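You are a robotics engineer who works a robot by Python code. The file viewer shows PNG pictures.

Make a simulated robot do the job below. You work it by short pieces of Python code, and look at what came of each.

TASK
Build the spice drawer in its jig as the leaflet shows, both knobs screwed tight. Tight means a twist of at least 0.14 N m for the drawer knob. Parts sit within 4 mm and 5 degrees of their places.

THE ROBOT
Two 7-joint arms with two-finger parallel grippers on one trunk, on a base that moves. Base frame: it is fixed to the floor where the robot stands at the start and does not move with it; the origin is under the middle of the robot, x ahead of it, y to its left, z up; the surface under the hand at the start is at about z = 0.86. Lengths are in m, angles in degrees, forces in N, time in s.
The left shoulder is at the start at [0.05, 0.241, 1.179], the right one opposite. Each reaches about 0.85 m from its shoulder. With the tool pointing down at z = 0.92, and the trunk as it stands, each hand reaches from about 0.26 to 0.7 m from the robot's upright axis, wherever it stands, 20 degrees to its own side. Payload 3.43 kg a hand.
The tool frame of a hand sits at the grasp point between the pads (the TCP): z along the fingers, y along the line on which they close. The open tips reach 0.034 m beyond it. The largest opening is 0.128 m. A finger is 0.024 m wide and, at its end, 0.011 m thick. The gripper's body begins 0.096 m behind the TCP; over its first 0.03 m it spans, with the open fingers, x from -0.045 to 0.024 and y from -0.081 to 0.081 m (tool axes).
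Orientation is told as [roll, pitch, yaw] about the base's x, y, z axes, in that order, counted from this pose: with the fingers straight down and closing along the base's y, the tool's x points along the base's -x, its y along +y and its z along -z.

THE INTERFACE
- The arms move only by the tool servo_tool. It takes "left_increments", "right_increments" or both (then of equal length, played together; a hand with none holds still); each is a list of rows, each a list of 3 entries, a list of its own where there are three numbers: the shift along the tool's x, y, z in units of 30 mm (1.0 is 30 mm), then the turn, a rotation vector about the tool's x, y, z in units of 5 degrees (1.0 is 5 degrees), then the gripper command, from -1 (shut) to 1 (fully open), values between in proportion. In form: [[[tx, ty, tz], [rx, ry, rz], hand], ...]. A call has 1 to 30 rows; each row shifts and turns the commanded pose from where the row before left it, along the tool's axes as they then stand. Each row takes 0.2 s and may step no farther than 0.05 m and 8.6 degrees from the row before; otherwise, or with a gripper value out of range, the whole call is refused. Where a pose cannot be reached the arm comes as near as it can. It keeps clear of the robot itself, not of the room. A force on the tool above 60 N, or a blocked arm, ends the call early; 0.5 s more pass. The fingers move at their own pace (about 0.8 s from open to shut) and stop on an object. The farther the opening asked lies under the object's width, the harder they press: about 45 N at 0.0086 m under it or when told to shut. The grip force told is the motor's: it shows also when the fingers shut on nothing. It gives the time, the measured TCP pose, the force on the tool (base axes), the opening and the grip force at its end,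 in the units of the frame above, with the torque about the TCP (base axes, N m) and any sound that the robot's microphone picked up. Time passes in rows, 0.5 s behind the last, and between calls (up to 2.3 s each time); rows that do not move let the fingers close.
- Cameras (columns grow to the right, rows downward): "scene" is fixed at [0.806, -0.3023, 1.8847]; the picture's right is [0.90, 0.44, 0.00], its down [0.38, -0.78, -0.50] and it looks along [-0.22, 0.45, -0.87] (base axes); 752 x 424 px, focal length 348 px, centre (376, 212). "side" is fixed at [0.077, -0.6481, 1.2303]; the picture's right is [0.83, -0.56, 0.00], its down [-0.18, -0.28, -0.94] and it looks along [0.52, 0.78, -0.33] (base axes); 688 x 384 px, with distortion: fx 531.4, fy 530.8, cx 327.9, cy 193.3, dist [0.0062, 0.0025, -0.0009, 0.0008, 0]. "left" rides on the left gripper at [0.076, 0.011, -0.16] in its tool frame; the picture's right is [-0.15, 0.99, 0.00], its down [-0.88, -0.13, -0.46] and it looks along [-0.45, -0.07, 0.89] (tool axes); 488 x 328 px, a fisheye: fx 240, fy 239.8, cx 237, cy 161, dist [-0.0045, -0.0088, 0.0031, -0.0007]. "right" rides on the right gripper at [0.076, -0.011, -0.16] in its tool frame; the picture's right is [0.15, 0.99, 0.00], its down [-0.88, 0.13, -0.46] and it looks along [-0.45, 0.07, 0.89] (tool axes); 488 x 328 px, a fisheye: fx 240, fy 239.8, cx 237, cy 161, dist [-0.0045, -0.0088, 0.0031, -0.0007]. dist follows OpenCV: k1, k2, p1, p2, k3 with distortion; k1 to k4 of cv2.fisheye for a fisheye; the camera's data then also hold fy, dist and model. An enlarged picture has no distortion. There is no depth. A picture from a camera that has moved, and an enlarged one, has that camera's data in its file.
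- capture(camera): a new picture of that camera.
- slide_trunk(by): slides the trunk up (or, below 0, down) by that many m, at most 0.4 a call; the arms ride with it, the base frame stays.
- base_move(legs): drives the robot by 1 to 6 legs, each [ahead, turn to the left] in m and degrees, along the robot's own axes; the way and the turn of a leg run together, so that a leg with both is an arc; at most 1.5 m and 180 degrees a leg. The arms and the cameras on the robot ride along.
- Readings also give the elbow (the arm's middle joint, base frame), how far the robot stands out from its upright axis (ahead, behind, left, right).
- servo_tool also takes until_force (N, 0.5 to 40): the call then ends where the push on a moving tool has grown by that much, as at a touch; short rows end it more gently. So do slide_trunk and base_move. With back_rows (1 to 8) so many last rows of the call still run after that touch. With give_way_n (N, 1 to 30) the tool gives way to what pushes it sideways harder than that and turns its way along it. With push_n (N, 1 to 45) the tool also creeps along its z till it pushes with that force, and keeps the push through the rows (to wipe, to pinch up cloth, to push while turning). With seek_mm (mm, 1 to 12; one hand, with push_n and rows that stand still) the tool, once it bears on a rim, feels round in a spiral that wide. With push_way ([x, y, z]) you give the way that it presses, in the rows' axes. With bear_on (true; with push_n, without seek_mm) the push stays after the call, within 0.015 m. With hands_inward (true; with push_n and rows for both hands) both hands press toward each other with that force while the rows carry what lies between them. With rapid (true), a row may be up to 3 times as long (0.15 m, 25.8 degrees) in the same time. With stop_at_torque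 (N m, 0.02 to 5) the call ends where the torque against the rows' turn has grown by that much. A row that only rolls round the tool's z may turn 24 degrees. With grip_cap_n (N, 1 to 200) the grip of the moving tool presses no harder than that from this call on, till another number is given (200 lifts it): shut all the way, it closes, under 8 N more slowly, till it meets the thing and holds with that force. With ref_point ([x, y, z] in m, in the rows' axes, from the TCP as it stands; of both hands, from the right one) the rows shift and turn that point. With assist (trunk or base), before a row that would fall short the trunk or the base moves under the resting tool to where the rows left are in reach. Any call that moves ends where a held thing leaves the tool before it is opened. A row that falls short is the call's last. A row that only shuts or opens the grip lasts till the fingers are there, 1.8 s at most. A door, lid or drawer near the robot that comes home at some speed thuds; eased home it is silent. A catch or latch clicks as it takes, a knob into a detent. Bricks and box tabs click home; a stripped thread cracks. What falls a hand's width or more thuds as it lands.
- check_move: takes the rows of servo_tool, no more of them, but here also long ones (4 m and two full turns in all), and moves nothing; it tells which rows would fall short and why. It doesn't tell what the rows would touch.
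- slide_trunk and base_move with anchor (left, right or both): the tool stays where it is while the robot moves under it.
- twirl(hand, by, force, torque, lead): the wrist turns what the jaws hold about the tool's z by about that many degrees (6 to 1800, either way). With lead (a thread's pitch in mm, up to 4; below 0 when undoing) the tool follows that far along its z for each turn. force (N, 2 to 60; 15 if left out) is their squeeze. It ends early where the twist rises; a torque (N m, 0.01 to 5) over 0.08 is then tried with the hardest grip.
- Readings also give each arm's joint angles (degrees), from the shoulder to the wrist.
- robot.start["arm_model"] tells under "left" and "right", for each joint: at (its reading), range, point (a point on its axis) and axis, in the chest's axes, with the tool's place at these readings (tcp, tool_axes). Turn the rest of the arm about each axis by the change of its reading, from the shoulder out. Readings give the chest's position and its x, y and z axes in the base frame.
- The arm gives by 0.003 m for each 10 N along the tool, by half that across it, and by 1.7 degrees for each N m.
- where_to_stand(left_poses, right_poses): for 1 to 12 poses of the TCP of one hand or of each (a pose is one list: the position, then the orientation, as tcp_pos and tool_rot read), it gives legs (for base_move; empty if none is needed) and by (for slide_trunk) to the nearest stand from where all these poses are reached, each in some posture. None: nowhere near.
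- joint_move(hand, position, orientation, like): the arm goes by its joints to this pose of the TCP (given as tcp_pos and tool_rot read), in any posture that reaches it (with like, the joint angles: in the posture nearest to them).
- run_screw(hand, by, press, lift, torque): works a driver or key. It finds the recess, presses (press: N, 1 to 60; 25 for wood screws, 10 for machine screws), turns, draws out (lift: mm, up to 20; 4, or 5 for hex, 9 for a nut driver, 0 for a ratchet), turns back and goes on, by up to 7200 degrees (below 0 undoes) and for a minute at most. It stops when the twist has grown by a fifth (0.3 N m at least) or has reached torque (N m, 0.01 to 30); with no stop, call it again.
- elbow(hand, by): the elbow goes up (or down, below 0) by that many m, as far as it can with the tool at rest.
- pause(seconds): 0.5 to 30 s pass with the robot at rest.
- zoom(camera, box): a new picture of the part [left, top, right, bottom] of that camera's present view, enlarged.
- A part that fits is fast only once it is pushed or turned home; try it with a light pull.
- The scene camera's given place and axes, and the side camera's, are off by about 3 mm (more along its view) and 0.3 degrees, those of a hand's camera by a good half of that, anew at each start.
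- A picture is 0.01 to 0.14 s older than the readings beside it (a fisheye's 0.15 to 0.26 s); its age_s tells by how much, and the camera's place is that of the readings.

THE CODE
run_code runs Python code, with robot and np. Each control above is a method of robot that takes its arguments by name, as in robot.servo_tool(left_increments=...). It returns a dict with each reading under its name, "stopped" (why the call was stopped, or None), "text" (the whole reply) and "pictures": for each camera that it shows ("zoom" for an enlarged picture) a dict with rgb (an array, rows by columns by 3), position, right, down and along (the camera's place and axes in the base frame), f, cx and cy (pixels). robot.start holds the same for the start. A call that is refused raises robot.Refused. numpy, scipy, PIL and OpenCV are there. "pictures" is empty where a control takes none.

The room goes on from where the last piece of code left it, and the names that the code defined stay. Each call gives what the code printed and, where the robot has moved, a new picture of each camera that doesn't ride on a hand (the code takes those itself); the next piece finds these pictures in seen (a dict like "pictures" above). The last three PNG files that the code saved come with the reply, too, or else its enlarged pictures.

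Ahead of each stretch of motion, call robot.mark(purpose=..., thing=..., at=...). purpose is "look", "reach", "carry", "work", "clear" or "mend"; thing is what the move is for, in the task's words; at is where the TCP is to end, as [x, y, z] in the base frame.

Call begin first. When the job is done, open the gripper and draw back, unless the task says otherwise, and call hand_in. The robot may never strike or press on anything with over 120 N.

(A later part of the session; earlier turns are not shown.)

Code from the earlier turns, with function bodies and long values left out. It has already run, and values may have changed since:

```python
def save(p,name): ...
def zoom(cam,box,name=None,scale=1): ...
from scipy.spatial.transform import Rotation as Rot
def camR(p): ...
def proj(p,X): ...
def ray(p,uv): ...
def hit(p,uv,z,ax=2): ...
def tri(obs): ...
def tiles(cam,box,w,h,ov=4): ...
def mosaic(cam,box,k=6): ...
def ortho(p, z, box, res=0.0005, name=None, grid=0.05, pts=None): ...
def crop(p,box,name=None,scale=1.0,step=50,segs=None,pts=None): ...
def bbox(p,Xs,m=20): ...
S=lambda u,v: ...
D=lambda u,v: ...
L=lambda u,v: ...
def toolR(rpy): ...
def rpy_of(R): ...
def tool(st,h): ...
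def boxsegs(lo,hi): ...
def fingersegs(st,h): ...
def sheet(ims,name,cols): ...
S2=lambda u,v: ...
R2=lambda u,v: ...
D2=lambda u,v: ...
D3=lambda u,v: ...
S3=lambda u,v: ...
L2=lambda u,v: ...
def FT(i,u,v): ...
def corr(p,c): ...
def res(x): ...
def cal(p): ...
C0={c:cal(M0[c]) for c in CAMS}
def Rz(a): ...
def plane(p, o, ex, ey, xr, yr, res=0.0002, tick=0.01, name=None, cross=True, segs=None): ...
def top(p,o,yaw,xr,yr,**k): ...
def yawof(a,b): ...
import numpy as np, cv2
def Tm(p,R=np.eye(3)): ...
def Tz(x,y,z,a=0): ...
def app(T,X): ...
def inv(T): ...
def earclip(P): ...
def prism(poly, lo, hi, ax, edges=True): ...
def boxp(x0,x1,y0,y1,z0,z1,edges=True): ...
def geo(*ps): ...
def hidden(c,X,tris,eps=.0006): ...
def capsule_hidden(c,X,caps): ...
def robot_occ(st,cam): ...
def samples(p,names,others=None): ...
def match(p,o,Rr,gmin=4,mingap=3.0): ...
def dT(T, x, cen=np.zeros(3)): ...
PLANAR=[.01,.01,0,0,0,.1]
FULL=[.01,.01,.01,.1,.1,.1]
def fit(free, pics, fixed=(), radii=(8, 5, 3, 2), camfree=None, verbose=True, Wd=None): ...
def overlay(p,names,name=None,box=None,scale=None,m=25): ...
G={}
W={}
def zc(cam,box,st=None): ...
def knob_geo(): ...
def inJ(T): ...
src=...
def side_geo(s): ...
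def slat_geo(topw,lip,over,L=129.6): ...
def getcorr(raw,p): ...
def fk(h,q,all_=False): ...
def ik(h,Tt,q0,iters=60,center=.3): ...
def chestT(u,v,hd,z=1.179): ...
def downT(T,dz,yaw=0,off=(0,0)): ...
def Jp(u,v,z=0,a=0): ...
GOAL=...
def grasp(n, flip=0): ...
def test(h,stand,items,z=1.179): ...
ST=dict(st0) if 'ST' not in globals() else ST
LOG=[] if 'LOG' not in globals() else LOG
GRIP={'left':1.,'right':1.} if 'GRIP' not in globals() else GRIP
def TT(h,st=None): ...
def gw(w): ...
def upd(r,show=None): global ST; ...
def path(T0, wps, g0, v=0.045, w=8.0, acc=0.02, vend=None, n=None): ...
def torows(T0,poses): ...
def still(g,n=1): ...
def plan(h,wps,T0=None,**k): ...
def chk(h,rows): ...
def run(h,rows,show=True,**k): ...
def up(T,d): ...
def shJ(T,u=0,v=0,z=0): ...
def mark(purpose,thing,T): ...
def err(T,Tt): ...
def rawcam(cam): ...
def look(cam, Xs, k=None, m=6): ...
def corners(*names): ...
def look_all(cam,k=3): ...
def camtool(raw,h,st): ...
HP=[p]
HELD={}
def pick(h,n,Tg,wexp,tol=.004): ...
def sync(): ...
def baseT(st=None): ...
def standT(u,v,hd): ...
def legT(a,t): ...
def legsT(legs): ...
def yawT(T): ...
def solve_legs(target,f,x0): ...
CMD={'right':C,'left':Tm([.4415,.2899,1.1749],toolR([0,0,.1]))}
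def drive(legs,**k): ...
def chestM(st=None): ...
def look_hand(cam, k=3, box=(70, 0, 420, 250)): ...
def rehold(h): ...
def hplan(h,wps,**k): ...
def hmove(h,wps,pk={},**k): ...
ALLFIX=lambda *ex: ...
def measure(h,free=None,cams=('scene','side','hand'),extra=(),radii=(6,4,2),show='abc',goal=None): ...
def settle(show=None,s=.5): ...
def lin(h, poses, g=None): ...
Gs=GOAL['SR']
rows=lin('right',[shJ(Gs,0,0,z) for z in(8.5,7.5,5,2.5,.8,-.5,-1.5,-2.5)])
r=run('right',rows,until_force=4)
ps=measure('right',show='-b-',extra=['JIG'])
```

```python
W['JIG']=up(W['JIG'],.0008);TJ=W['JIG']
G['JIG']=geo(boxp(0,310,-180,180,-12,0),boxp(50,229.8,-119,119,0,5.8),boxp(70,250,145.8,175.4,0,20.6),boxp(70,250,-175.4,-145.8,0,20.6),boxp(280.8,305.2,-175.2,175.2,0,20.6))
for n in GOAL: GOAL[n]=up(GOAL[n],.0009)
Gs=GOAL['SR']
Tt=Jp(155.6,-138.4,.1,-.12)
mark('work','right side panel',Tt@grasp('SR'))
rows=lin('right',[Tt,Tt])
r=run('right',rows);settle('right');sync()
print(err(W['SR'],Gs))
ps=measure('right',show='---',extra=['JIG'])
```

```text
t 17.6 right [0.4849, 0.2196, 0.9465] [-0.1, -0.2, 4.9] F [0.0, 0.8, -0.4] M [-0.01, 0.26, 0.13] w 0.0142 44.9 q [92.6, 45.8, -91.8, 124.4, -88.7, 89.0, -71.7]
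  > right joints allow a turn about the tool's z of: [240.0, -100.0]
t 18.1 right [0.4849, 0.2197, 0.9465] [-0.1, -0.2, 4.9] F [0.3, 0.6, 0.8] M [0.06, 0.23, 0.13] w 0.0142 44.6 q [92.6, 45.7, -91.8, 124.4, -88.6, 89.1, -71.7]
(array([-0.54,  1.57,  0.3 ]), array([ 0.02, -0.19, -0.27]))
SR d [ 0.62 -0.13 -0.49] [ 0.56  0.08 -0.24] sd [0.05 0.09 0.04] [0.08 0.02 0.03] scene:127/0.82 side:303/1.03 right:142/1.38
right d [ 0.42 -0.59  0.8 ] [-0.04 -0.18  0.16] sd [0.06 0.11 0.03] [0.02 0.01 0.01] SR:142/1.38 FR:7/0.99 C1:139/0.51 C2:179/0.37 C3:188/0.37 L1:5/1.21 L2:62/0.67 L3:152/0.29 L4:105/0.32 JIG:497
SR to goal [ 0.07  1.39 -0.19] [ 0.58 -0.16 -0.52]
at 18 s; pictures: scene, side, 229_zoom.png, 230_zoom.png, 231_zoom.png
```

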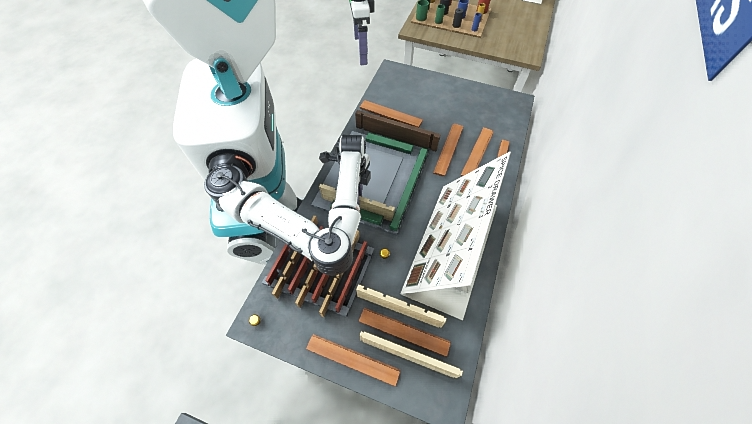

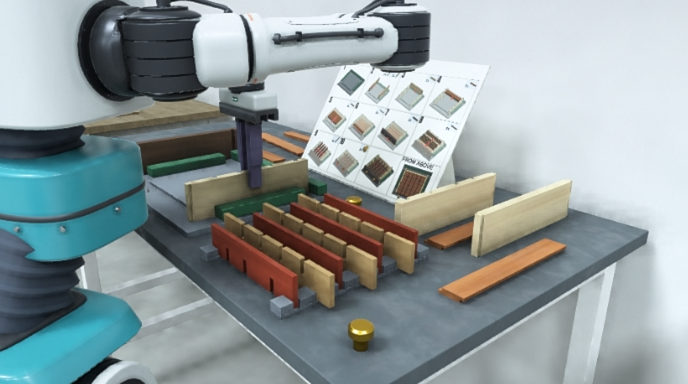

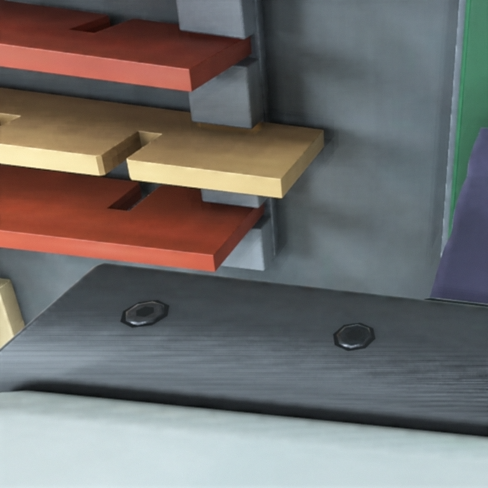

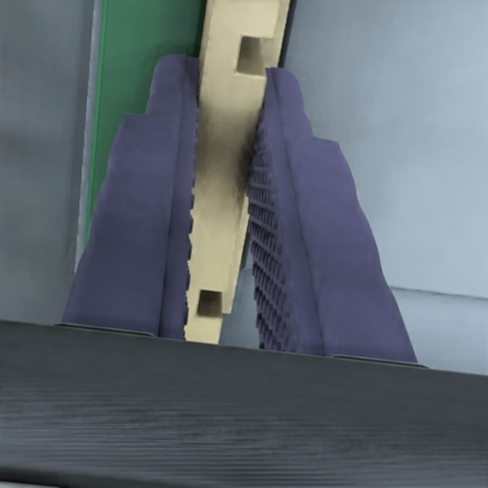

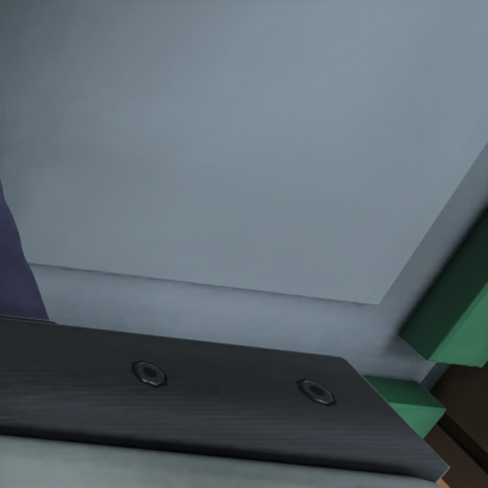

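```python
src=src.replace("ok,q,w=match(p,o,Rr)","ok,q,w=match(p,o,Rr,mingap=max(3,Rr*1.1))");open('fitlib.py','w').write(src);exec(src)
for T0 in(W['SR'].copy(),Tt):
    W['SR']=T0.copy()
    out=fit({'SR':FULL},ps,fixed=ALLFIX(),camfree={2:[.001]*3+[.002]*3},radii=(8,6,4,3,2,2))
    print(err(W['SR'],Gs))
overlay(ps[0],['SR'],'a.png');overlay(ps[1],['SR'],'b.png');overlay(ps[2],['SR'],'c.png');
```

```text
SR d [-0.32 -1.56  0.35] [-0.47  0.08  0.45] sd [0.04 0.06 0.03] [0.05 0.02 0.02] scene:128/0.32 side:332/0.55 right:148/0.95
right d [ 0.08  0.07 -0.02] [-0.01  0.01 -0.  ] sd [0.06 0.1  0.03] [0.02 0.01 0.01] SR:148/0.95 FR:7/0.95 C1:139/0.50 C2:179/0.37 C3:188/0.38 L1:4/0.65 L2:51/0.71 L3:153/0.26 L4:105/0.32 JIG:505
(array([-0.39, -0.13,  0.17]), array([ 0.12, -0.04, -0.06]))
SR d [-0.52  0.32  0.17] [ 0.12 -0.03  0.06] sd [0.04 0.06 0.03] [0.05 0.02 0.02] scene:128/0.32 side:332/0.55 right:148/0.95
right d [-0.  0.  0.] [-0. -0. -0.] sd [0.06 0.1  0.03] [0.02 0.01 0.01] SR:148/0.95 FR:7/0.95 C1:138/0.49 C2:179/0.37 C3:188/0.38 L1:5/1.35 L2:52/0.71 L3:152/0.26 L4:105/0.32 JIG:505
(array([-0.39, -0.13,  0.17]), array([ 0.12, -0.04, -0.06]))
at 18 s; pictures: a.png, b.png, c.png
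```

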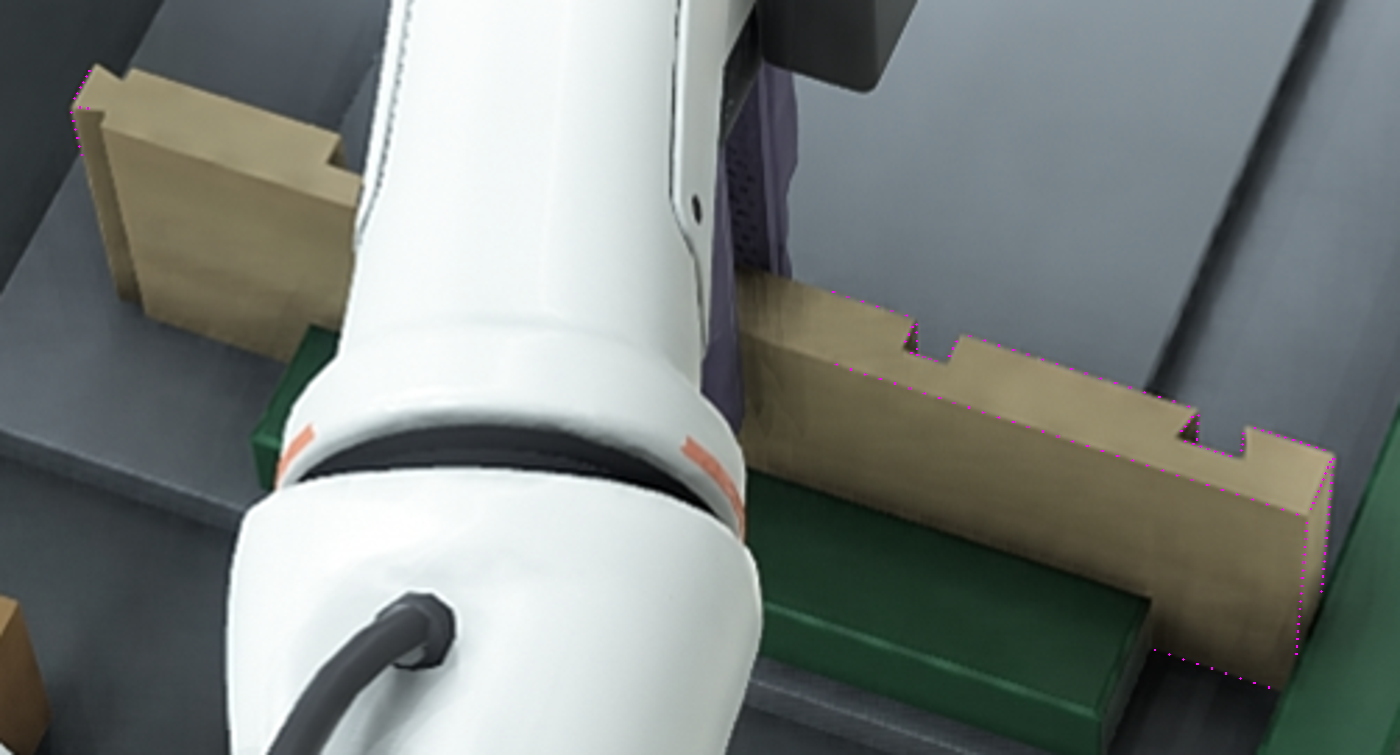

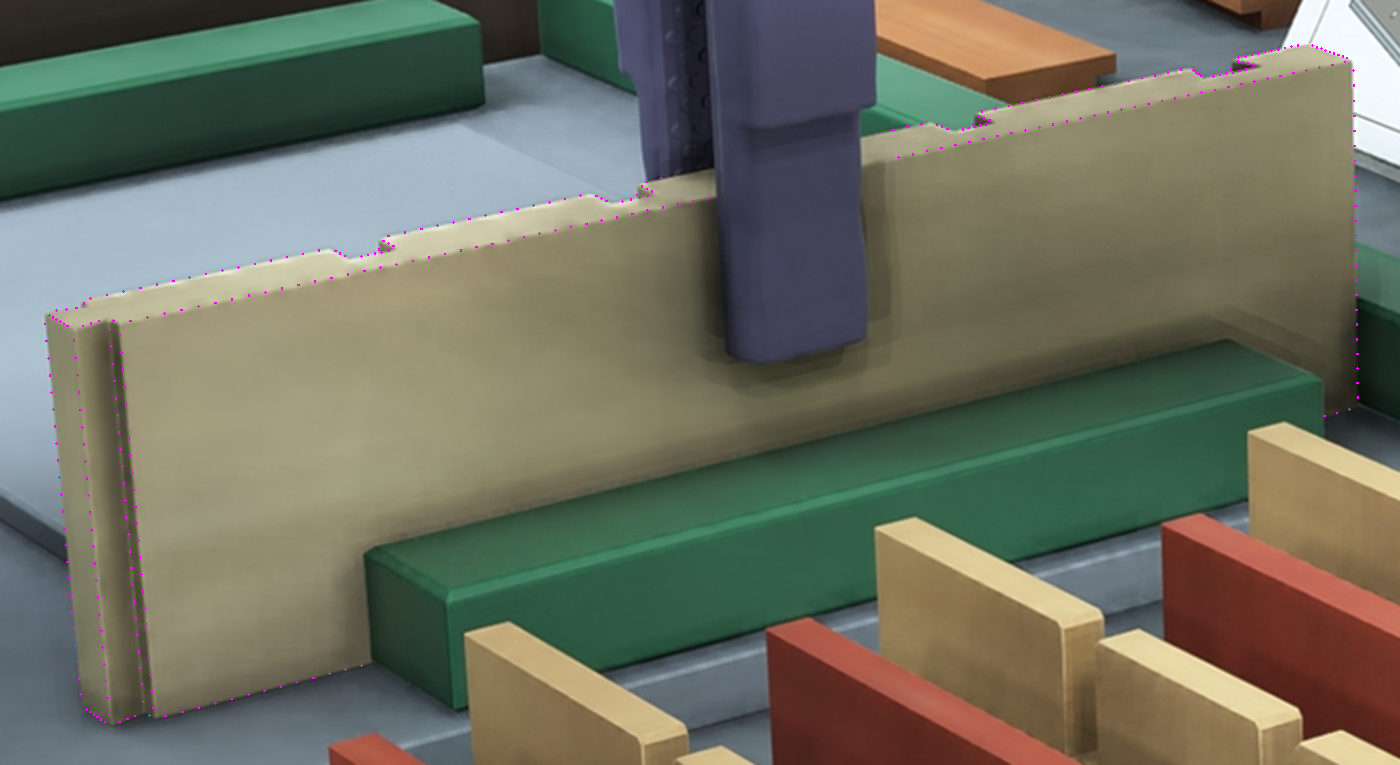

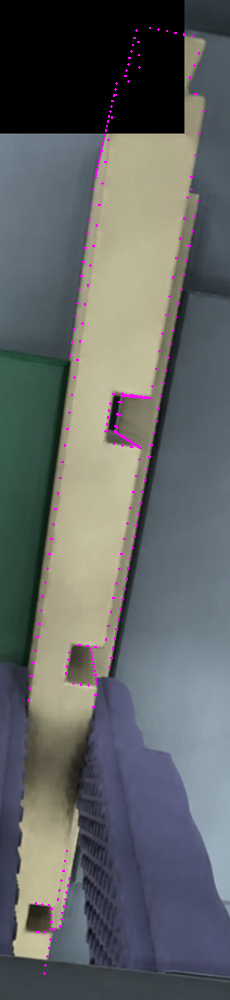

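```python
src3=r'''
import re
def camT(p): return Tm(p['position'],camR(p).T)
def meanT(Ts): return Tm(np.mean([T[:3,3] for T in Ts],0),Rot.from_matrix(np.array([T[:3,:3] for T in Ts])).mean().as_matrix())
def CT(h): return meanT([inv(TT(h,p['st']))@camT(p) for p in HP if p['cam']==h])
def seenT(p): return camT(p)@inv(CT(p['cam']))
def rowT(r): return Tm(np.array(r[0])*.03,Rot.from_rotvec(np.radians(np.array(r[1])*5)).as_matrix())
def plan(h,wps,T0=None,**k):
    T0=CMD[h] if T0 is None else T0
    return torows(T0,path(T0,wps,GRIP[h],**k))
def run(h,rows,show=True,**k):
    while rows:
        n=30 if len(rows)<=30 or len(rows)>40 else len(rows)-10
        part=rows[:n];rows=rows[n:]
        r=upd(robot.servo_tool(**{h+'_increments':part},**k),h if show else None)
        m=re.search(r'row (\d+)',r['stopped']) if r.get('stopped') else None
        last=int(m.group(1)) if m else len(part)
        for x in part[:last-(1 if m else 0)]: CMD[h]=CMD[h]@rowT(x)
        GRIP[h]=part[last-1][2]
        if m:
            A=CMD[h];B=A@rowT(part[last-1]);d=B[:3,3]-A[:3,3]
            f=np.clip((TT(h)[:3,3]-A[:3,3])@d/max(d@d,1e-12),-3,1);x=part[last-1]
            CMD[h]=A@rowT([np.array(x[0])*f,np.array(x[1])*max(f,0)])
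        e=err(TT(h),CMD[h])
        if show: print('  reading - aim',*e)
        if np.abs(e[0]).max()>3 or np.abs(e[1]).max()>1: print('  !! aim reset to the reading');CMD[h]=TT(h)
        if r.get('stopped'): break
    sync();return r
def sync():
    for h,(n,A) in HELD.items(): W[n]=CMD[h]@A
def rehold(h):
    n=HELD[h][0];HELD[h]=(n,inv(CMD[h])@W[n])
def lin(h,poses,g=None):
    n,A=HELD[h];return torows(CMD[h],[(T@inv(A),GRIP[h] if g is None else g) for T in poses])
def pick(h,n,Tg,wexp,tol=.004):
    rows=plan(h,[(Tg,0,None)],v=.02,acc=.012)+still(GRIP[h])+still(-1.)
    r=run(h,rows);w=ST[h+'_grip_width']
    ok=abs(w-wexp)<tol and not r.get('stopped')
    HELD[h]=(n,inv(CMD[h])@W[n]);print('grip',w,ok);return ok
def drive(legs,**k):
    r=upd(robot.base_move(legs=legs,**k),'both')
    for h in CMD: CMD[h]=TT(h)
    A=inv(W['JIG'])@chestM();print('stand',A[:2,3],yawT(A),ST['stands out'],ST['chest position']);sync();return r
def measure(h,free=None,cams=('scene','side','hand'),extra=(),radii=(8,6,4,3,2),show='',wait=True):
    if wait and LOG[-1].get('rest') is not LOG[-1]['time']:
        settle();ST['rest']=ST['time']
    n=HELD[h][0] if h in HELD else None
    fr={n:FULL} if n else {}
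    fr.update(free or {});ps=[];cf={}
    for c in cams:
        if c in('scene','side'): ps.append(look(c,corners(*fr,*extra)))
        else:
            cf[len(ps)]=[.001]*3+[.002]*3;ps.append(look_hand(h if c=='hand' else c))
    out=fit(fr,ps,fixed=ALLFIX(*fr),camfree=cf,radii=radii)
    for i in cf:
        HP.append({k:v for k,v in ps[i].items() if k not in('rgb','fl')});c=ps[i]['cam']
        print(c,'seen - aim',*err(seenT(ps[i]),CMD[c]))
    if n: rehold(h)
    for m in fr:
        if m in GOAL: print(m,'to goal',*err(W[m],GOAL[m]))
    ims=[overlay(p,list(fr)+list(extra)) for p in ps]
    if not show:
        sheet([i.resize((int(i.width*min(700/i.width,500/i.height)),int(i.height*min(700/i.width,500/i.height)))) for i in ims],'a.png',2)
    for i,nm in zip(ims,show):
        if nm!='-': i.save(nm+'.png')
    return ps
'''
open('movelib2.py','w').write(src3);exec(src3)
HP[-1]={k:v for k,v in ps[2].items() if k not in('rgb','fl')}
HP+= [{k:v for k,v in C0[c].items() if k not in('rgb','fl','T')} for c in('left','right')]
for p in HP: print(p['cam'],*err(seenT(p),TT(p['cam'],p['st'])))
CMD['right']=seenT(ps[2]);HELD.pop('right')
def release(h,thing,w,lift):
    mark('clear',thing,up(CMD[h],lift));HELD.pop(h,None)
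    return run(h,still(gw(w)))
release('right','right side panel',.031,.06)
Tg=W['SL']@grasp('SL',1)
mark('reach','left side panel',Tg)
rows=plan('right',[(up(CMD['right'],.085),.04,None),(up(Tg,.10),.045,None),(up(Tg,.05),0,None)])
chk('right',rows)
r=run('right',rows)
```

```text
right [ 1.05 -0.39 -0.36] [-0.01  0.02  0.06]
right [-0.83  0.18  0.38] [-0.01 -0.01 -0.08]
right [-0.34  0.65 -0.95] [-0.02  0.04 -0.02]
right [-0.24  1.01  0.3 ] [-0.05 -0.09 -0.1 ]
right [ 0.11 -0.82  0.31] [0.05 0.09 0.12]
left [ 0. -0.  0.] [-0.  0. -0.]
right [ 0.19 -0.64  0.32] [ 0.03 -0.05  0.02]
t 18.7 right [0.4849, 0.2167, 0.9479] [-0.1, -0.2, 4.8] F [0.7, 0.4, 0.4] M [-0.01, 0.01, 0.01] w 0.0315 0.1 q [92.6, 46.0, -91.8, 124.5, -88.7, 89.1, -71.9]
  > right joints allow a turn about the tool's z of: [240.0, -100.0]
  reading - aim [-0.38 -2.17  1.09] [-0.05 -0.09 -0.22]
13 rows: every row is in reach
t 21.7 right [0.7435, -0.0294, 0.9845] [-0.1, -0.2, 4.9] F [-0.1, 0.5, 0.1] M [-0.02, 0.01, 0.04] w 0.0315 0.0 q [93.5, 77.9, -86.7, 87.3, -89.7, 96.6, -140.9]
  > right joints allow a turn about the tool's z of: [310.0, -30.0]
  reading - aim [-3.44 -0.3   1.6 ] [-0.1 -0.2  0.1]
  !! aim reset to the reading
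at 22 s; pictures: scene, side
```

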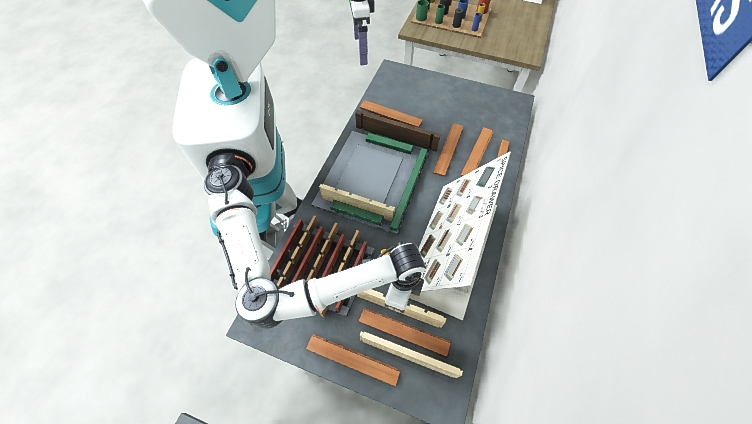

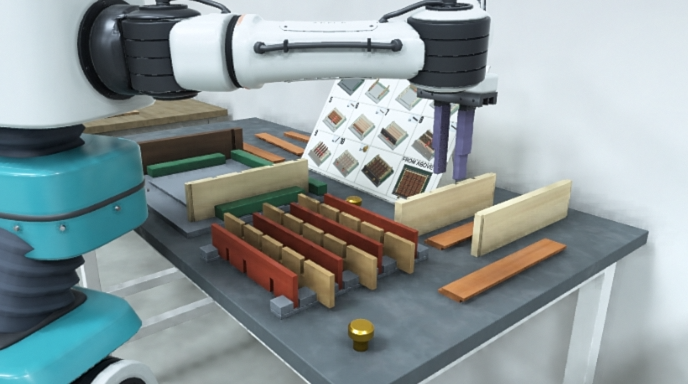

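```python
ps=measure('right',free={'SL':PLANAR,'SR':[.01,.01,.001,0,0,.1]})
print(err(seenT(ps[2]),W['SL']@grasp('SL',1)))
```

```text
SL d [0.07 0.02 0.  ] [0.   0.   0.02] sd [0.04 0.03 0.  ] [0.   0.   0.02] scene:145/0.38 side:339/0.55 right:355/0.44
SR d [ 0.32 -0.04 -0.14] [ 0.    0.   -0.02] sd [0.04 0.05 0.03] [0.   0.   0.03] scene:310/0.36 side:357/0.61 right:9/0.66
right d [-0.05  1.21  0.37] [-0.08  0.02  0.11] sd [0.09 0.12 0.07] [0.03 0.01 0.01] SL:355/0.44 SR:9/0.66 BK:181/0.56 S1:72/0.11 S2:285/0.28 C3:75/0.35 L4:210/0.58 JIG:169/0.88
right seen - aim [ 1.44 -0.07 -0.04] [-0.05  0.07  0.11]
SL to goal [ 235.28 -546.7   -12.14] [  0.     0.   179.72]
SR to goal [-0.08 -0.2   0.03] [ 0.12 -0.04 -0.08]
(array([-2.07, -0.38, 51.56]), array([-0.15, -0.13,  0.19]))
at 22 s; pictures: scene, side, a.png
```

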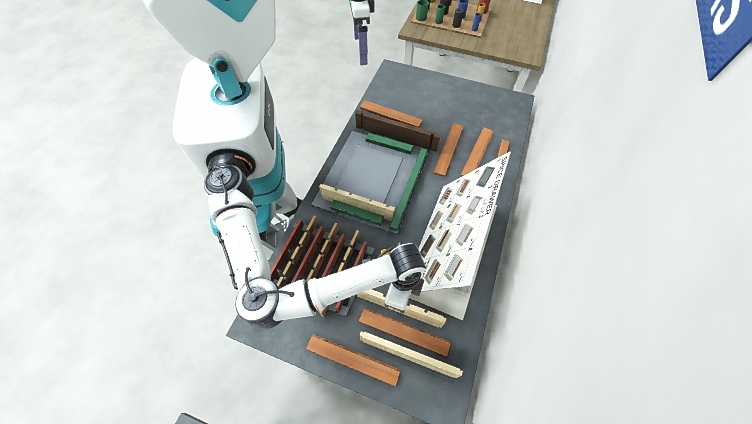

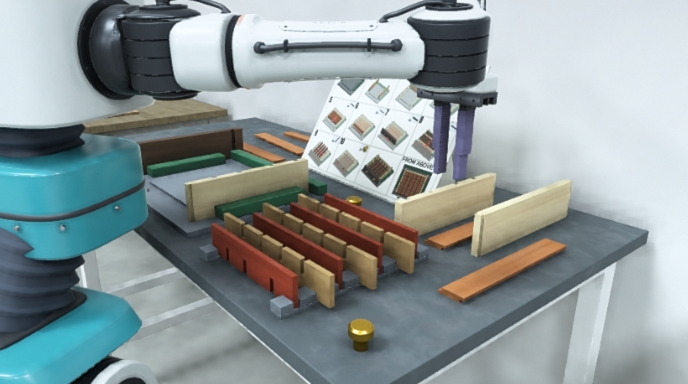

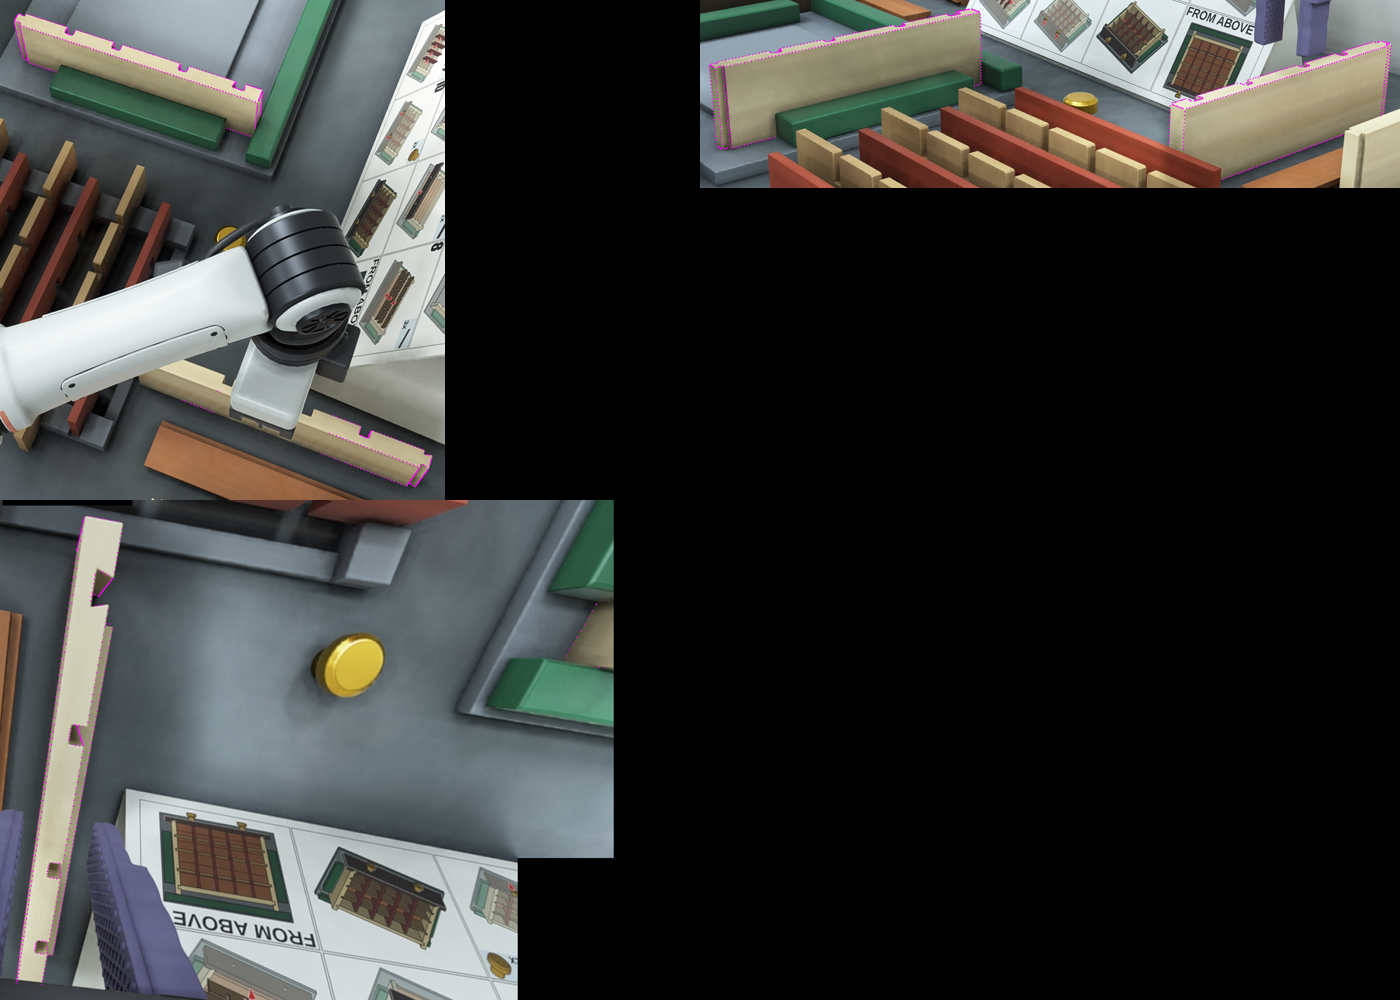

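```python
src4=r'''
def skew(v): return np.array([[0,-v[2],v[1]],[v[2],0,-v[0]],[-v[1],v[0],0]])
def P_init(sp=.001,sr=.2): return np.diag([sp**2]*3+[np.radians(sr)**2]*3)
def kf(h,To,sp,sr):
    z=np.r_[To[:3,3]-CMD[h][:3,3],Rot.from_matrix(To[:3,:3]@CMD[h][:3,:3].T).as_rotvec()]
    K=KP[h]@np.linalg.inv(KP[h]+P_init(sp,sr));x=K@z;KP[h]=(np.eye(6)-K)@KP[h]+P_init(.00005,.005)
    CMD[h]=Tm(CMD[h][:3,3]+x[:3],Rot.from_rotvec(x[3:]).as_matrix()@CMD[h][:3,:3])
    if h in HELD: rehold(h)
def run(h,rows,show=True,contact=False,**k):
    while rows:
        n=30 if len(rows)<=30 or len(rows)>40 else len(rows)-10
        part=rows[:n];rows=rows[n:];p0=CMD[h][:3,3].copy()
        r=upd(robot.servo_tool(**{h+'_increments':part},**k),h if show else None)
        m=re.search(r'row (\d+)',r['stopped']) if r.get('stopped') else None
        last=int(m.group(1)) if m else len(part)
        for x in part[:last-(1 if m else 0)]: CMD[h]=CMD[h]@rowT(x)
        GRIP[h]=part[last-1][2]
        if m:
            A=CMD[h];B=A@rowT(part[last-1]);d=B[:3,3]-A[:3,3];L=np.linalg.norm(d);x=part[last-1]
            if L>1e-5:
                f=min((TT(h)[:3,3]-A[:3,3])@d/L**2,1)
                CMD[h]=A@rowT([np.array(x[0])*f,np.array(x[1])*max(f,0)]);KP[h][:3,:3]+=np.outer(d,d)/L**2*.001**2
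        F=np.eye(6);F[:3,3:]=-skew(CMD[h][:3,3]-p0);KP[h]=F@KP[h]@F.T
        sync();e=err(TT(h),CMD[h])
        if show: print('  reading - aim',*e)
        if np.abs(e[0]).max()>5 or np.abs(e[1]).max()>1.5:
            print('  !! far from the aim')
            if not contact: CMD[h]=TT(h);KP[h]=P_init();sync()
        elif not contact: kf(h,TT(h),.0011,.2)
        if r.get('stopped'): break
    return r
def rebase(h): CMD[h]=TT(h);KP[h]=P_init();sync()
def drive(legs,**k):
    B0=chestM();r=upd(robot.base_move(legs=legs,**k),'both');B1=chestM()
    for h in CMD:
        CMD[h]=B1@inv(B0)@CMD[h];KP[h]=np.diag([.004,.004,.001,.002,.002,.004])**2
    sync();H=dict(HELD);HELD.clear()
    for h in CMD: kf(h,TT(h),.0011,.2)
    HELD.update(H);sync()
    A=inv(W['JIG'])@chestM();print('stand',A[:2,3],yawT(A),ST['stands out'],ST['chest position']);return r
def measure(h,free=None,cams=('scene','side','hand'),extra=(),radii=(8,6,4,3,2),show='',contact=False):
    if ST.get('rest')!=ST['time']:
        settle();ST['rest']=ST['time']
    n=HELD[h][0] if h in HELD else None
    fr={n:FULL} if n else {}
    fr.update(free or {});ps=[];cf={}
    for c in cams:
        if c in('scene','side'): ps.append(look(c,corners(*fr,*extra)))
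        else:
            cf[len(ps)]=[.001]*3+[.002]*3;ps.append(look_hand(h if c=='hand' else c))
    out=fit(fr,ps,fixed=ALLFIX(*fr),camfree=cf,radii=radii)
    for i in cf:
        HP.append({k:v for k,v in ps[i].items() if k not in('rgb','fl')});c=ps[i]['cam']
        print(c,'seen - aim',*err(seenT(ps[i]),CMD[c]))
        if not contact: kf(c,seenT(ps[i]),.0007,.16)
    if n: rehold(h)
    for m in fr:
        if m in GOAL: print(m,'to goal',*err(W[m],GOAL[m]))
    ims=[overlay(p,list(fr)+list(extra)) for p in ps]
    if not show:
        sheet([i.resize((int(i.width*min(700/i.width,450/i.height)),int(i.height*min(700/i.width,450/i.height)))) for i in ims],'a.png',2)
    for i,nm in zip(ims,show):
        if nm!='-': i.save(nm+'.png')
    return ps
'''
open('movelib3.py','w').write(src4);exec(src4)
KP={h:P_init() for h in CMD}
CMD['right']=seenT(ps[2])
Tg=W['SL']@grasp('SL',1)
ok=pick('right','SL',Tg,.0142)
if ok:
    mark('carry','left side panel',GOAL['SL']@grasp('SL',1))
    A=inv(TJ)@W['SL'];u,v=A[:2,3]*1000
    wps=[(up(W['SL'],.105),.04),(Jp(265,v+15,100,185),.06),(Jp(190,-130,105,275),.08),(shJ(GOAL['SL'],-2,-3,100),.05),(shJ(GOAL['SL'],-2,-3,32),0)]
    rows=hplan('right',wps,w=8.4);chk('right',rows)
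    print(len(rows))
```

```text
t 24.2 right [0.7482, -0.0292, 0.9321] [-0.1, 0.0, 4.5] F [0.7, -0.7, 0.1] M [0.02, 0.03, 0.0] w 0.0144 45.1 q [87.4, 77.6, -88.9, 86.5, -90.5, 88.5, -140.9]
  > right joints allow a turn about the tool's z of: [310.0, -30.0]
  reading - aim [ 1.19 -0.53 -0.8 ] [-0.1   0.   -0.31]
grip 0.0144 True
29 rows: right hand would fall short: row 17, 18, 19, 20, 21, 22, 23, 24, 25, 26, 27, 29 (row 17: joint 6, 7 at its end (1 is at the shoulder); short by 0.024 m and 7.0 degrees; another posture of the arm reaches the last pose; with assist the robot looks for a place from which the rows are in reach)
29
at 24 s; pictures: scene, side
```

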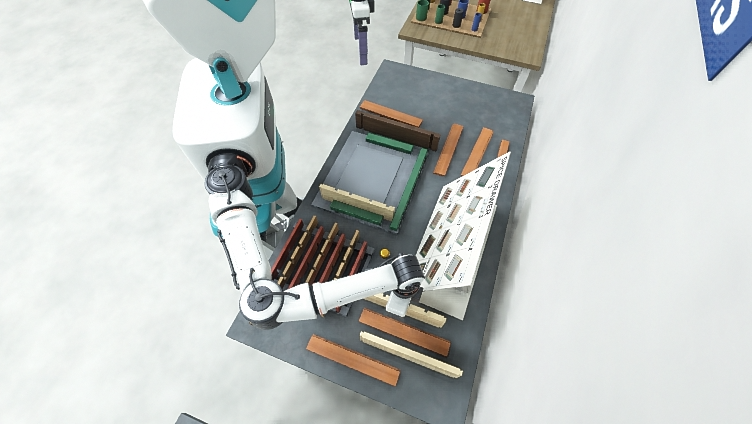

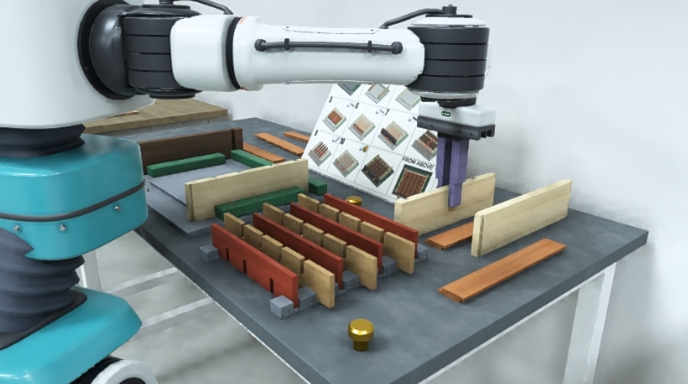

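```python
wps=[(up(W['SL'],.105),.04),(Jp(265,v+15,100,172),.06),(Jp(190,-130,105,85),.08),(shJ(GOAL['SL'],-2,-3,100),.05),(shJ(GOAL['SL'],-2,-2.5,11),0)]
rows=hplan('right',wps,w=8.5);r=chk('right',rows)
if 'every row' in r['text']:
    r=run('right',rows)
    ps=measure('right',cams=('scene','side','hand','left'),extra=['JIG'])
```

```text
29 rows: every row is in reach
t 30.4 right [0.4583, 0.4932, 0.9584] [-0.3, 1.4, -175.4] F [-5.9, -2.0, 6.2] M [-0.03, -0.58, -0.03] w 0.0144 44.5 q [98.2, -7.0, -100.0, 60.9, -78.9, 84.4, 96.7]
  > right joints allow a turn about the tool's z of: [80.0, -260.0]
  reading - aim [0.68 1.08 2.72] [ 0.24 -1.41 -0.34]
SL d [1.98 2.8  4.59] [ 0.44 -1.61 -0.29] sd [0.03 0.06 0.03] [0.05 0.02 0.02] scene:352/0.49 side:641/0.48 right:187/0.67 left:216/0.53
right d [-2.07  0.97  1.19] [-0.05 -0.08  0.07] sd [0.07 0.12 0.04] [0.03 0.01 0.01] SL:187/0.67 SR:240/0.99 FR:239/0.64 S3:303/0.21 JIG:543/0.74
left d [ 2.31 -1.08  0.85] [ 0.1  -0.17  0.05] sd [0.19 0.23 0.18] [0.02 0.03 0.02] SL:216/0.53 SR:147/0.58 FR:352/0.52 S3:191/0.13 S4:217/0.36 S5:15/0.76 JIG:476/0.71
right seen - aim [-1.57  1.79  2.16] [-0.01 -1.03 -0.1 ]
left seen - aim [-3.11 -1.    0.16] [ 0.01 -0.08  0.03]
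SL to goal [ 0.22  0.11 15.59] [ 0.3  -1.64 -0.29]
at 31 s; pictures: scene, side, a.png
```

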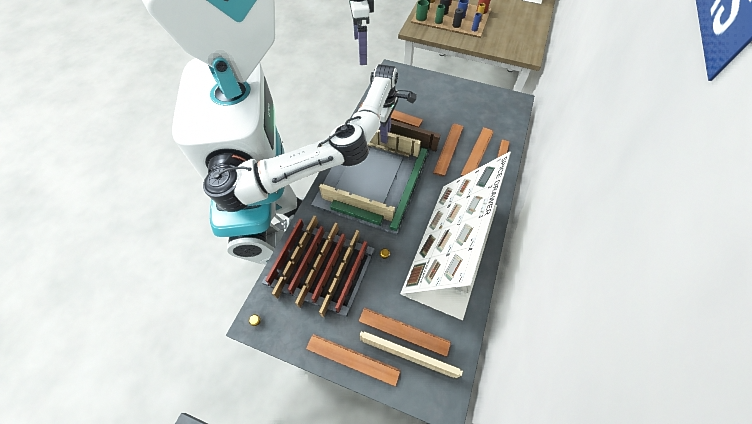

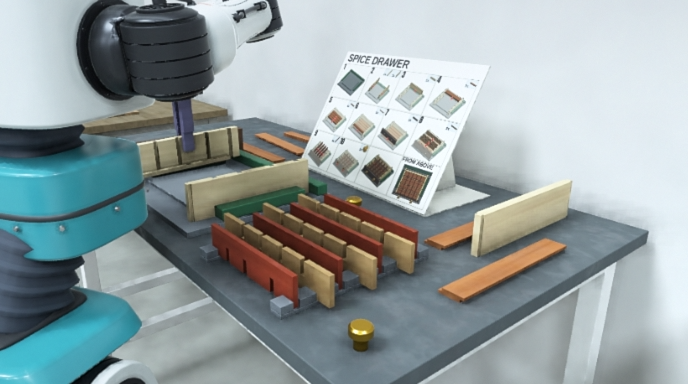

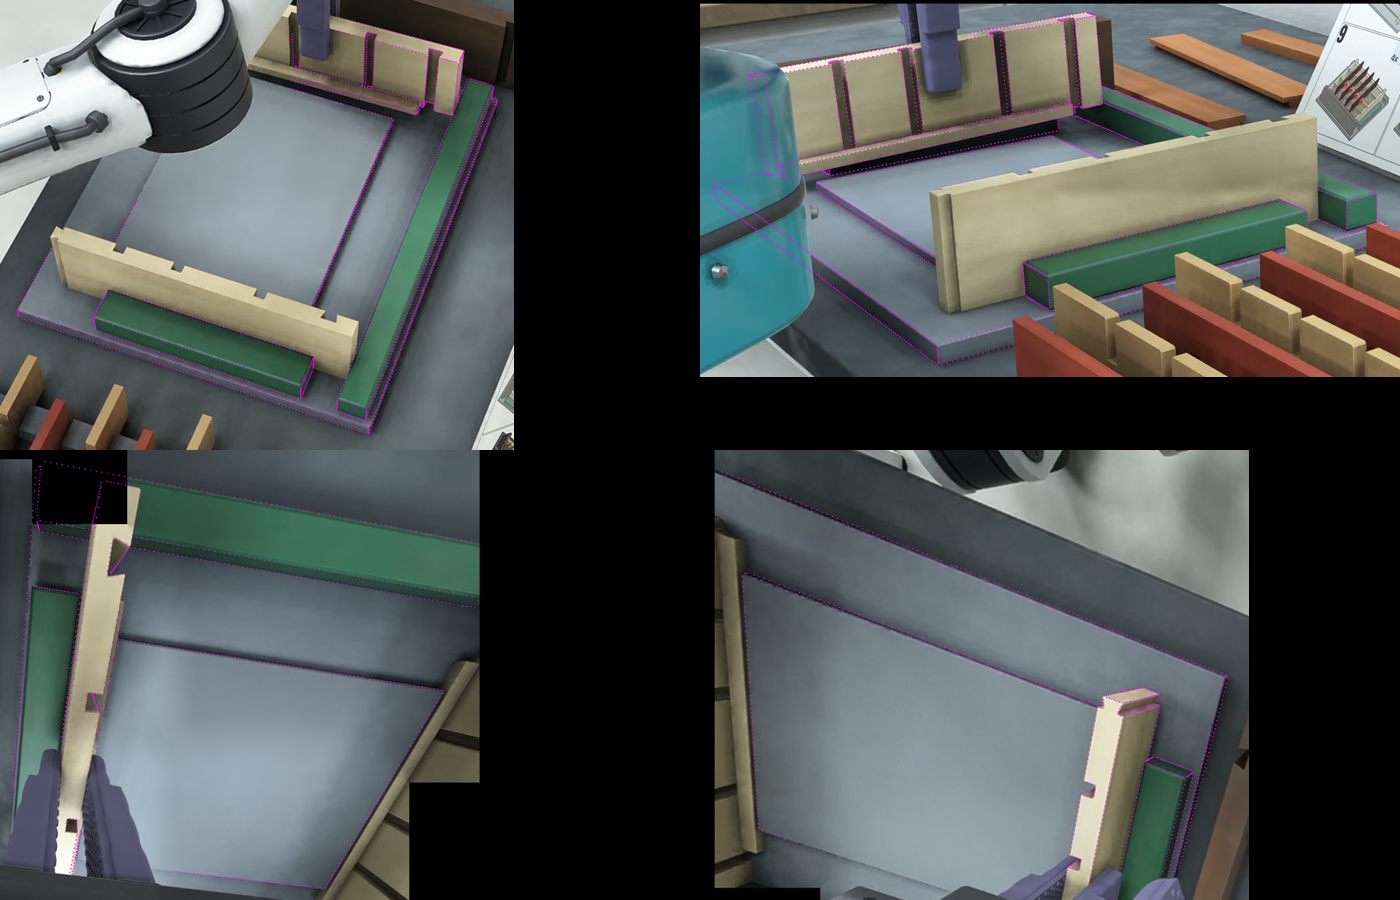

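```python
CMD['right']=shJ(GOAL['SL'],-2,-2.5,11)@grasp('SL',1);KP['right']=P_init(.002,.25)
HELD['right']=('SL',inv(grasp('SL',1)))
mark('mend','left side panel',shJ(CMD['right'],-4,-1,1))
rows=torows(CMD['right'],[(shJ(CMD['right'],-2,-.5,1),-1.),(shJ(CMD['right'],-4,-1,1),-1.)])
r=run('right',rows)
ps=measure('right',cams=('scene','side','hand','left'),extra=['JIG'])
```

```text
t 31.6 right [0.4561, 0.4915, 0.9583] [-0.3, 0.4, -175.4] F [-0.5, -0.1, -1.7] M [-0.02, 0.0, 0.02] w 0.0144 44.8 q [97.9, -6.7, -99.6, 61.1, -78.4, 84.4, 96.6]
  > right joints allow a turn about the tool's z of: [80.0, -260.0]
  reading - aim [1.79 0.85 1.26] [ 0.3 -0.4 -0.5]
SL d [3.37 2.85 1.65] [ 0.27 -0.61 -0.37] sd [0.03 0.05 0.03] [0.04 0.02 0.02] scene:339/0.41 side:626/0.52 right:231/0.61 left:215/0.52
right d [-2.51  1.    1.22] [ 0.02 -0.04  0.02] sd [0.07 0.12 0.04] [0.02 0.01 0.01] SL:231/0.61 SR:239/0.77 FR:230/0.81 S3:333/0.22 JIG:554/0.79
left d [ 2.98 -0.4   0.  ] [ 0.03 -0.16 -0.  ] sd [0.2  0.23 0.18] [0.02 0.03 0.02] SL:215/0.52 SR:137/0.56 FR:346/0.56 S3:191/0.13 S4:210/0.35 S5:11/0.85 JIG:467/0.72
right seen - aim [ 0.18  1.9  -0.71] [ 0.05 -0.18 -0.16]
left seen - aim [ 0.3   0.08 -0.11] [-0.01  0.03 -0.  ]
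SL to goal [-2.39 -0.96 13.65] [ 0.21 -0.63 -0.37]
at 32 s; pictures: scene, side, a.png
```

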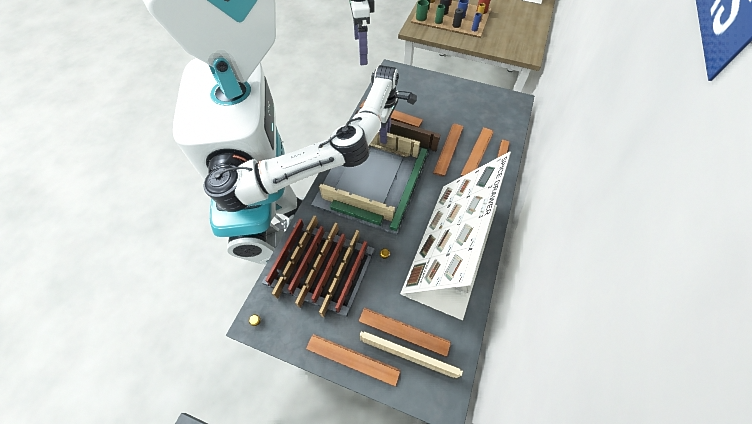

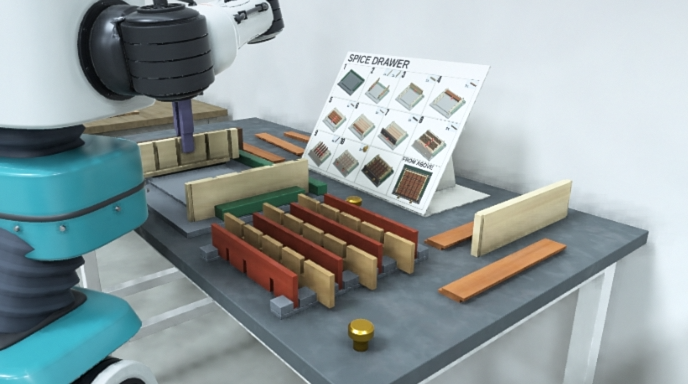

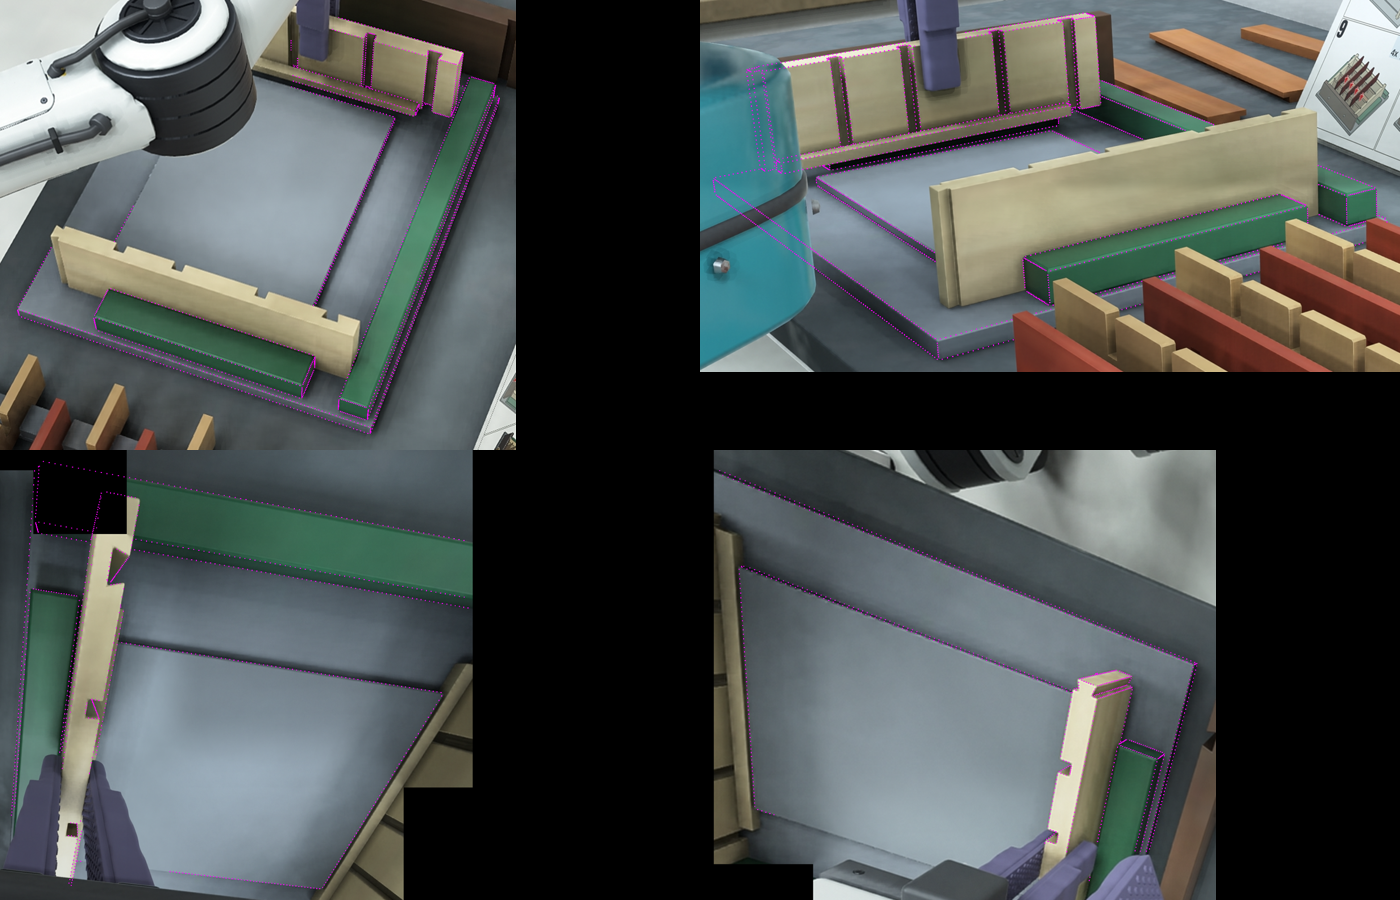

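```python
Gs=GOAL['SL']
mark('carry','left side panel',Gs@grasp('SL',1))
def blend(A,B,f):
    d=Rot.from_matrix(B[:3,:3]@A[:3,:3].T).as_rotvec();return Tm(A[:3,3]+(B[:3,3]-A[:3,3])*f,Rot.from_rotvec(d*f).as_matrix()@A[:3,:3])
Ga=Gs@Tz(0,0,0,.05)
P1=shJ(Ga,-.6,-.1,9)
rows=lin('right',[blend(W['SL'],P1,.5),P1]+[shJ(Ga,u,0,z) for u,z in((-.3,7),(-.1,4.5),(0,2),(0,.5),(0,-.7),(0,-1.9),(0,-3.1))])
r=run('right',rows,until_force=4,contact=True)
ps=measure('right',cams=('scene','side','left'),extra=['JIG'],contact=True)
```

```text
t 34.6 right [0.4592, 0.4921, 0.9434] [0.1, -0.2, -174.9] F [-0.6, 0.2, -0.3] M [-0.01, -0.04, 0.0] w 0.0144 44.8 q [96.3, -7.2, -100.3, 59.4, -78.7, 83.8, 94.9]
STOPPED stopped in row 9 (right hand): the force on the tool changed by as much as was asked; the commanded pose now lies on the row's line, as far along as the tool got
  > right joints allow a turn about the tool's z of: [80.0, -260.0]
  > stopped in row 9 (right hand): the force on the tool changed by as much as was asked; the commanded pose now lies on the row's line, as far along as the tool got
  reading - aim [ 0.25 -1.93  0.  ] [-0.09 -0.1  -0.04]
SL d [-0.36 -0.27  0.37] [ 0.18 -0.01  0.02] sd [0.03 0.09 0.03] [0.09 0.02 0.03] scene:285/0.47 side:587/0.43 left:222/0.52
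left d [ 2.96 -0.34 -0.  ] [ 0.02 -0.16 -0.01] sd [0.21 0.24 0.2 ] [0.02 0.03 0.02] SL:222/0.52 SR:167/0.64 FR:341/0.55 S3:191/0.13 S4:210/0.37 S5:11/0.85 JIG:485/0.70
left seen - aim [ 0.15 -0.   -0.01] [-0.    0.02  0.  ]
SL to goal [-0.38 -0.23 -0.17] [ 0.18 -0.02  0.07]
at 35 s; pictures: scene, side, a.png
```

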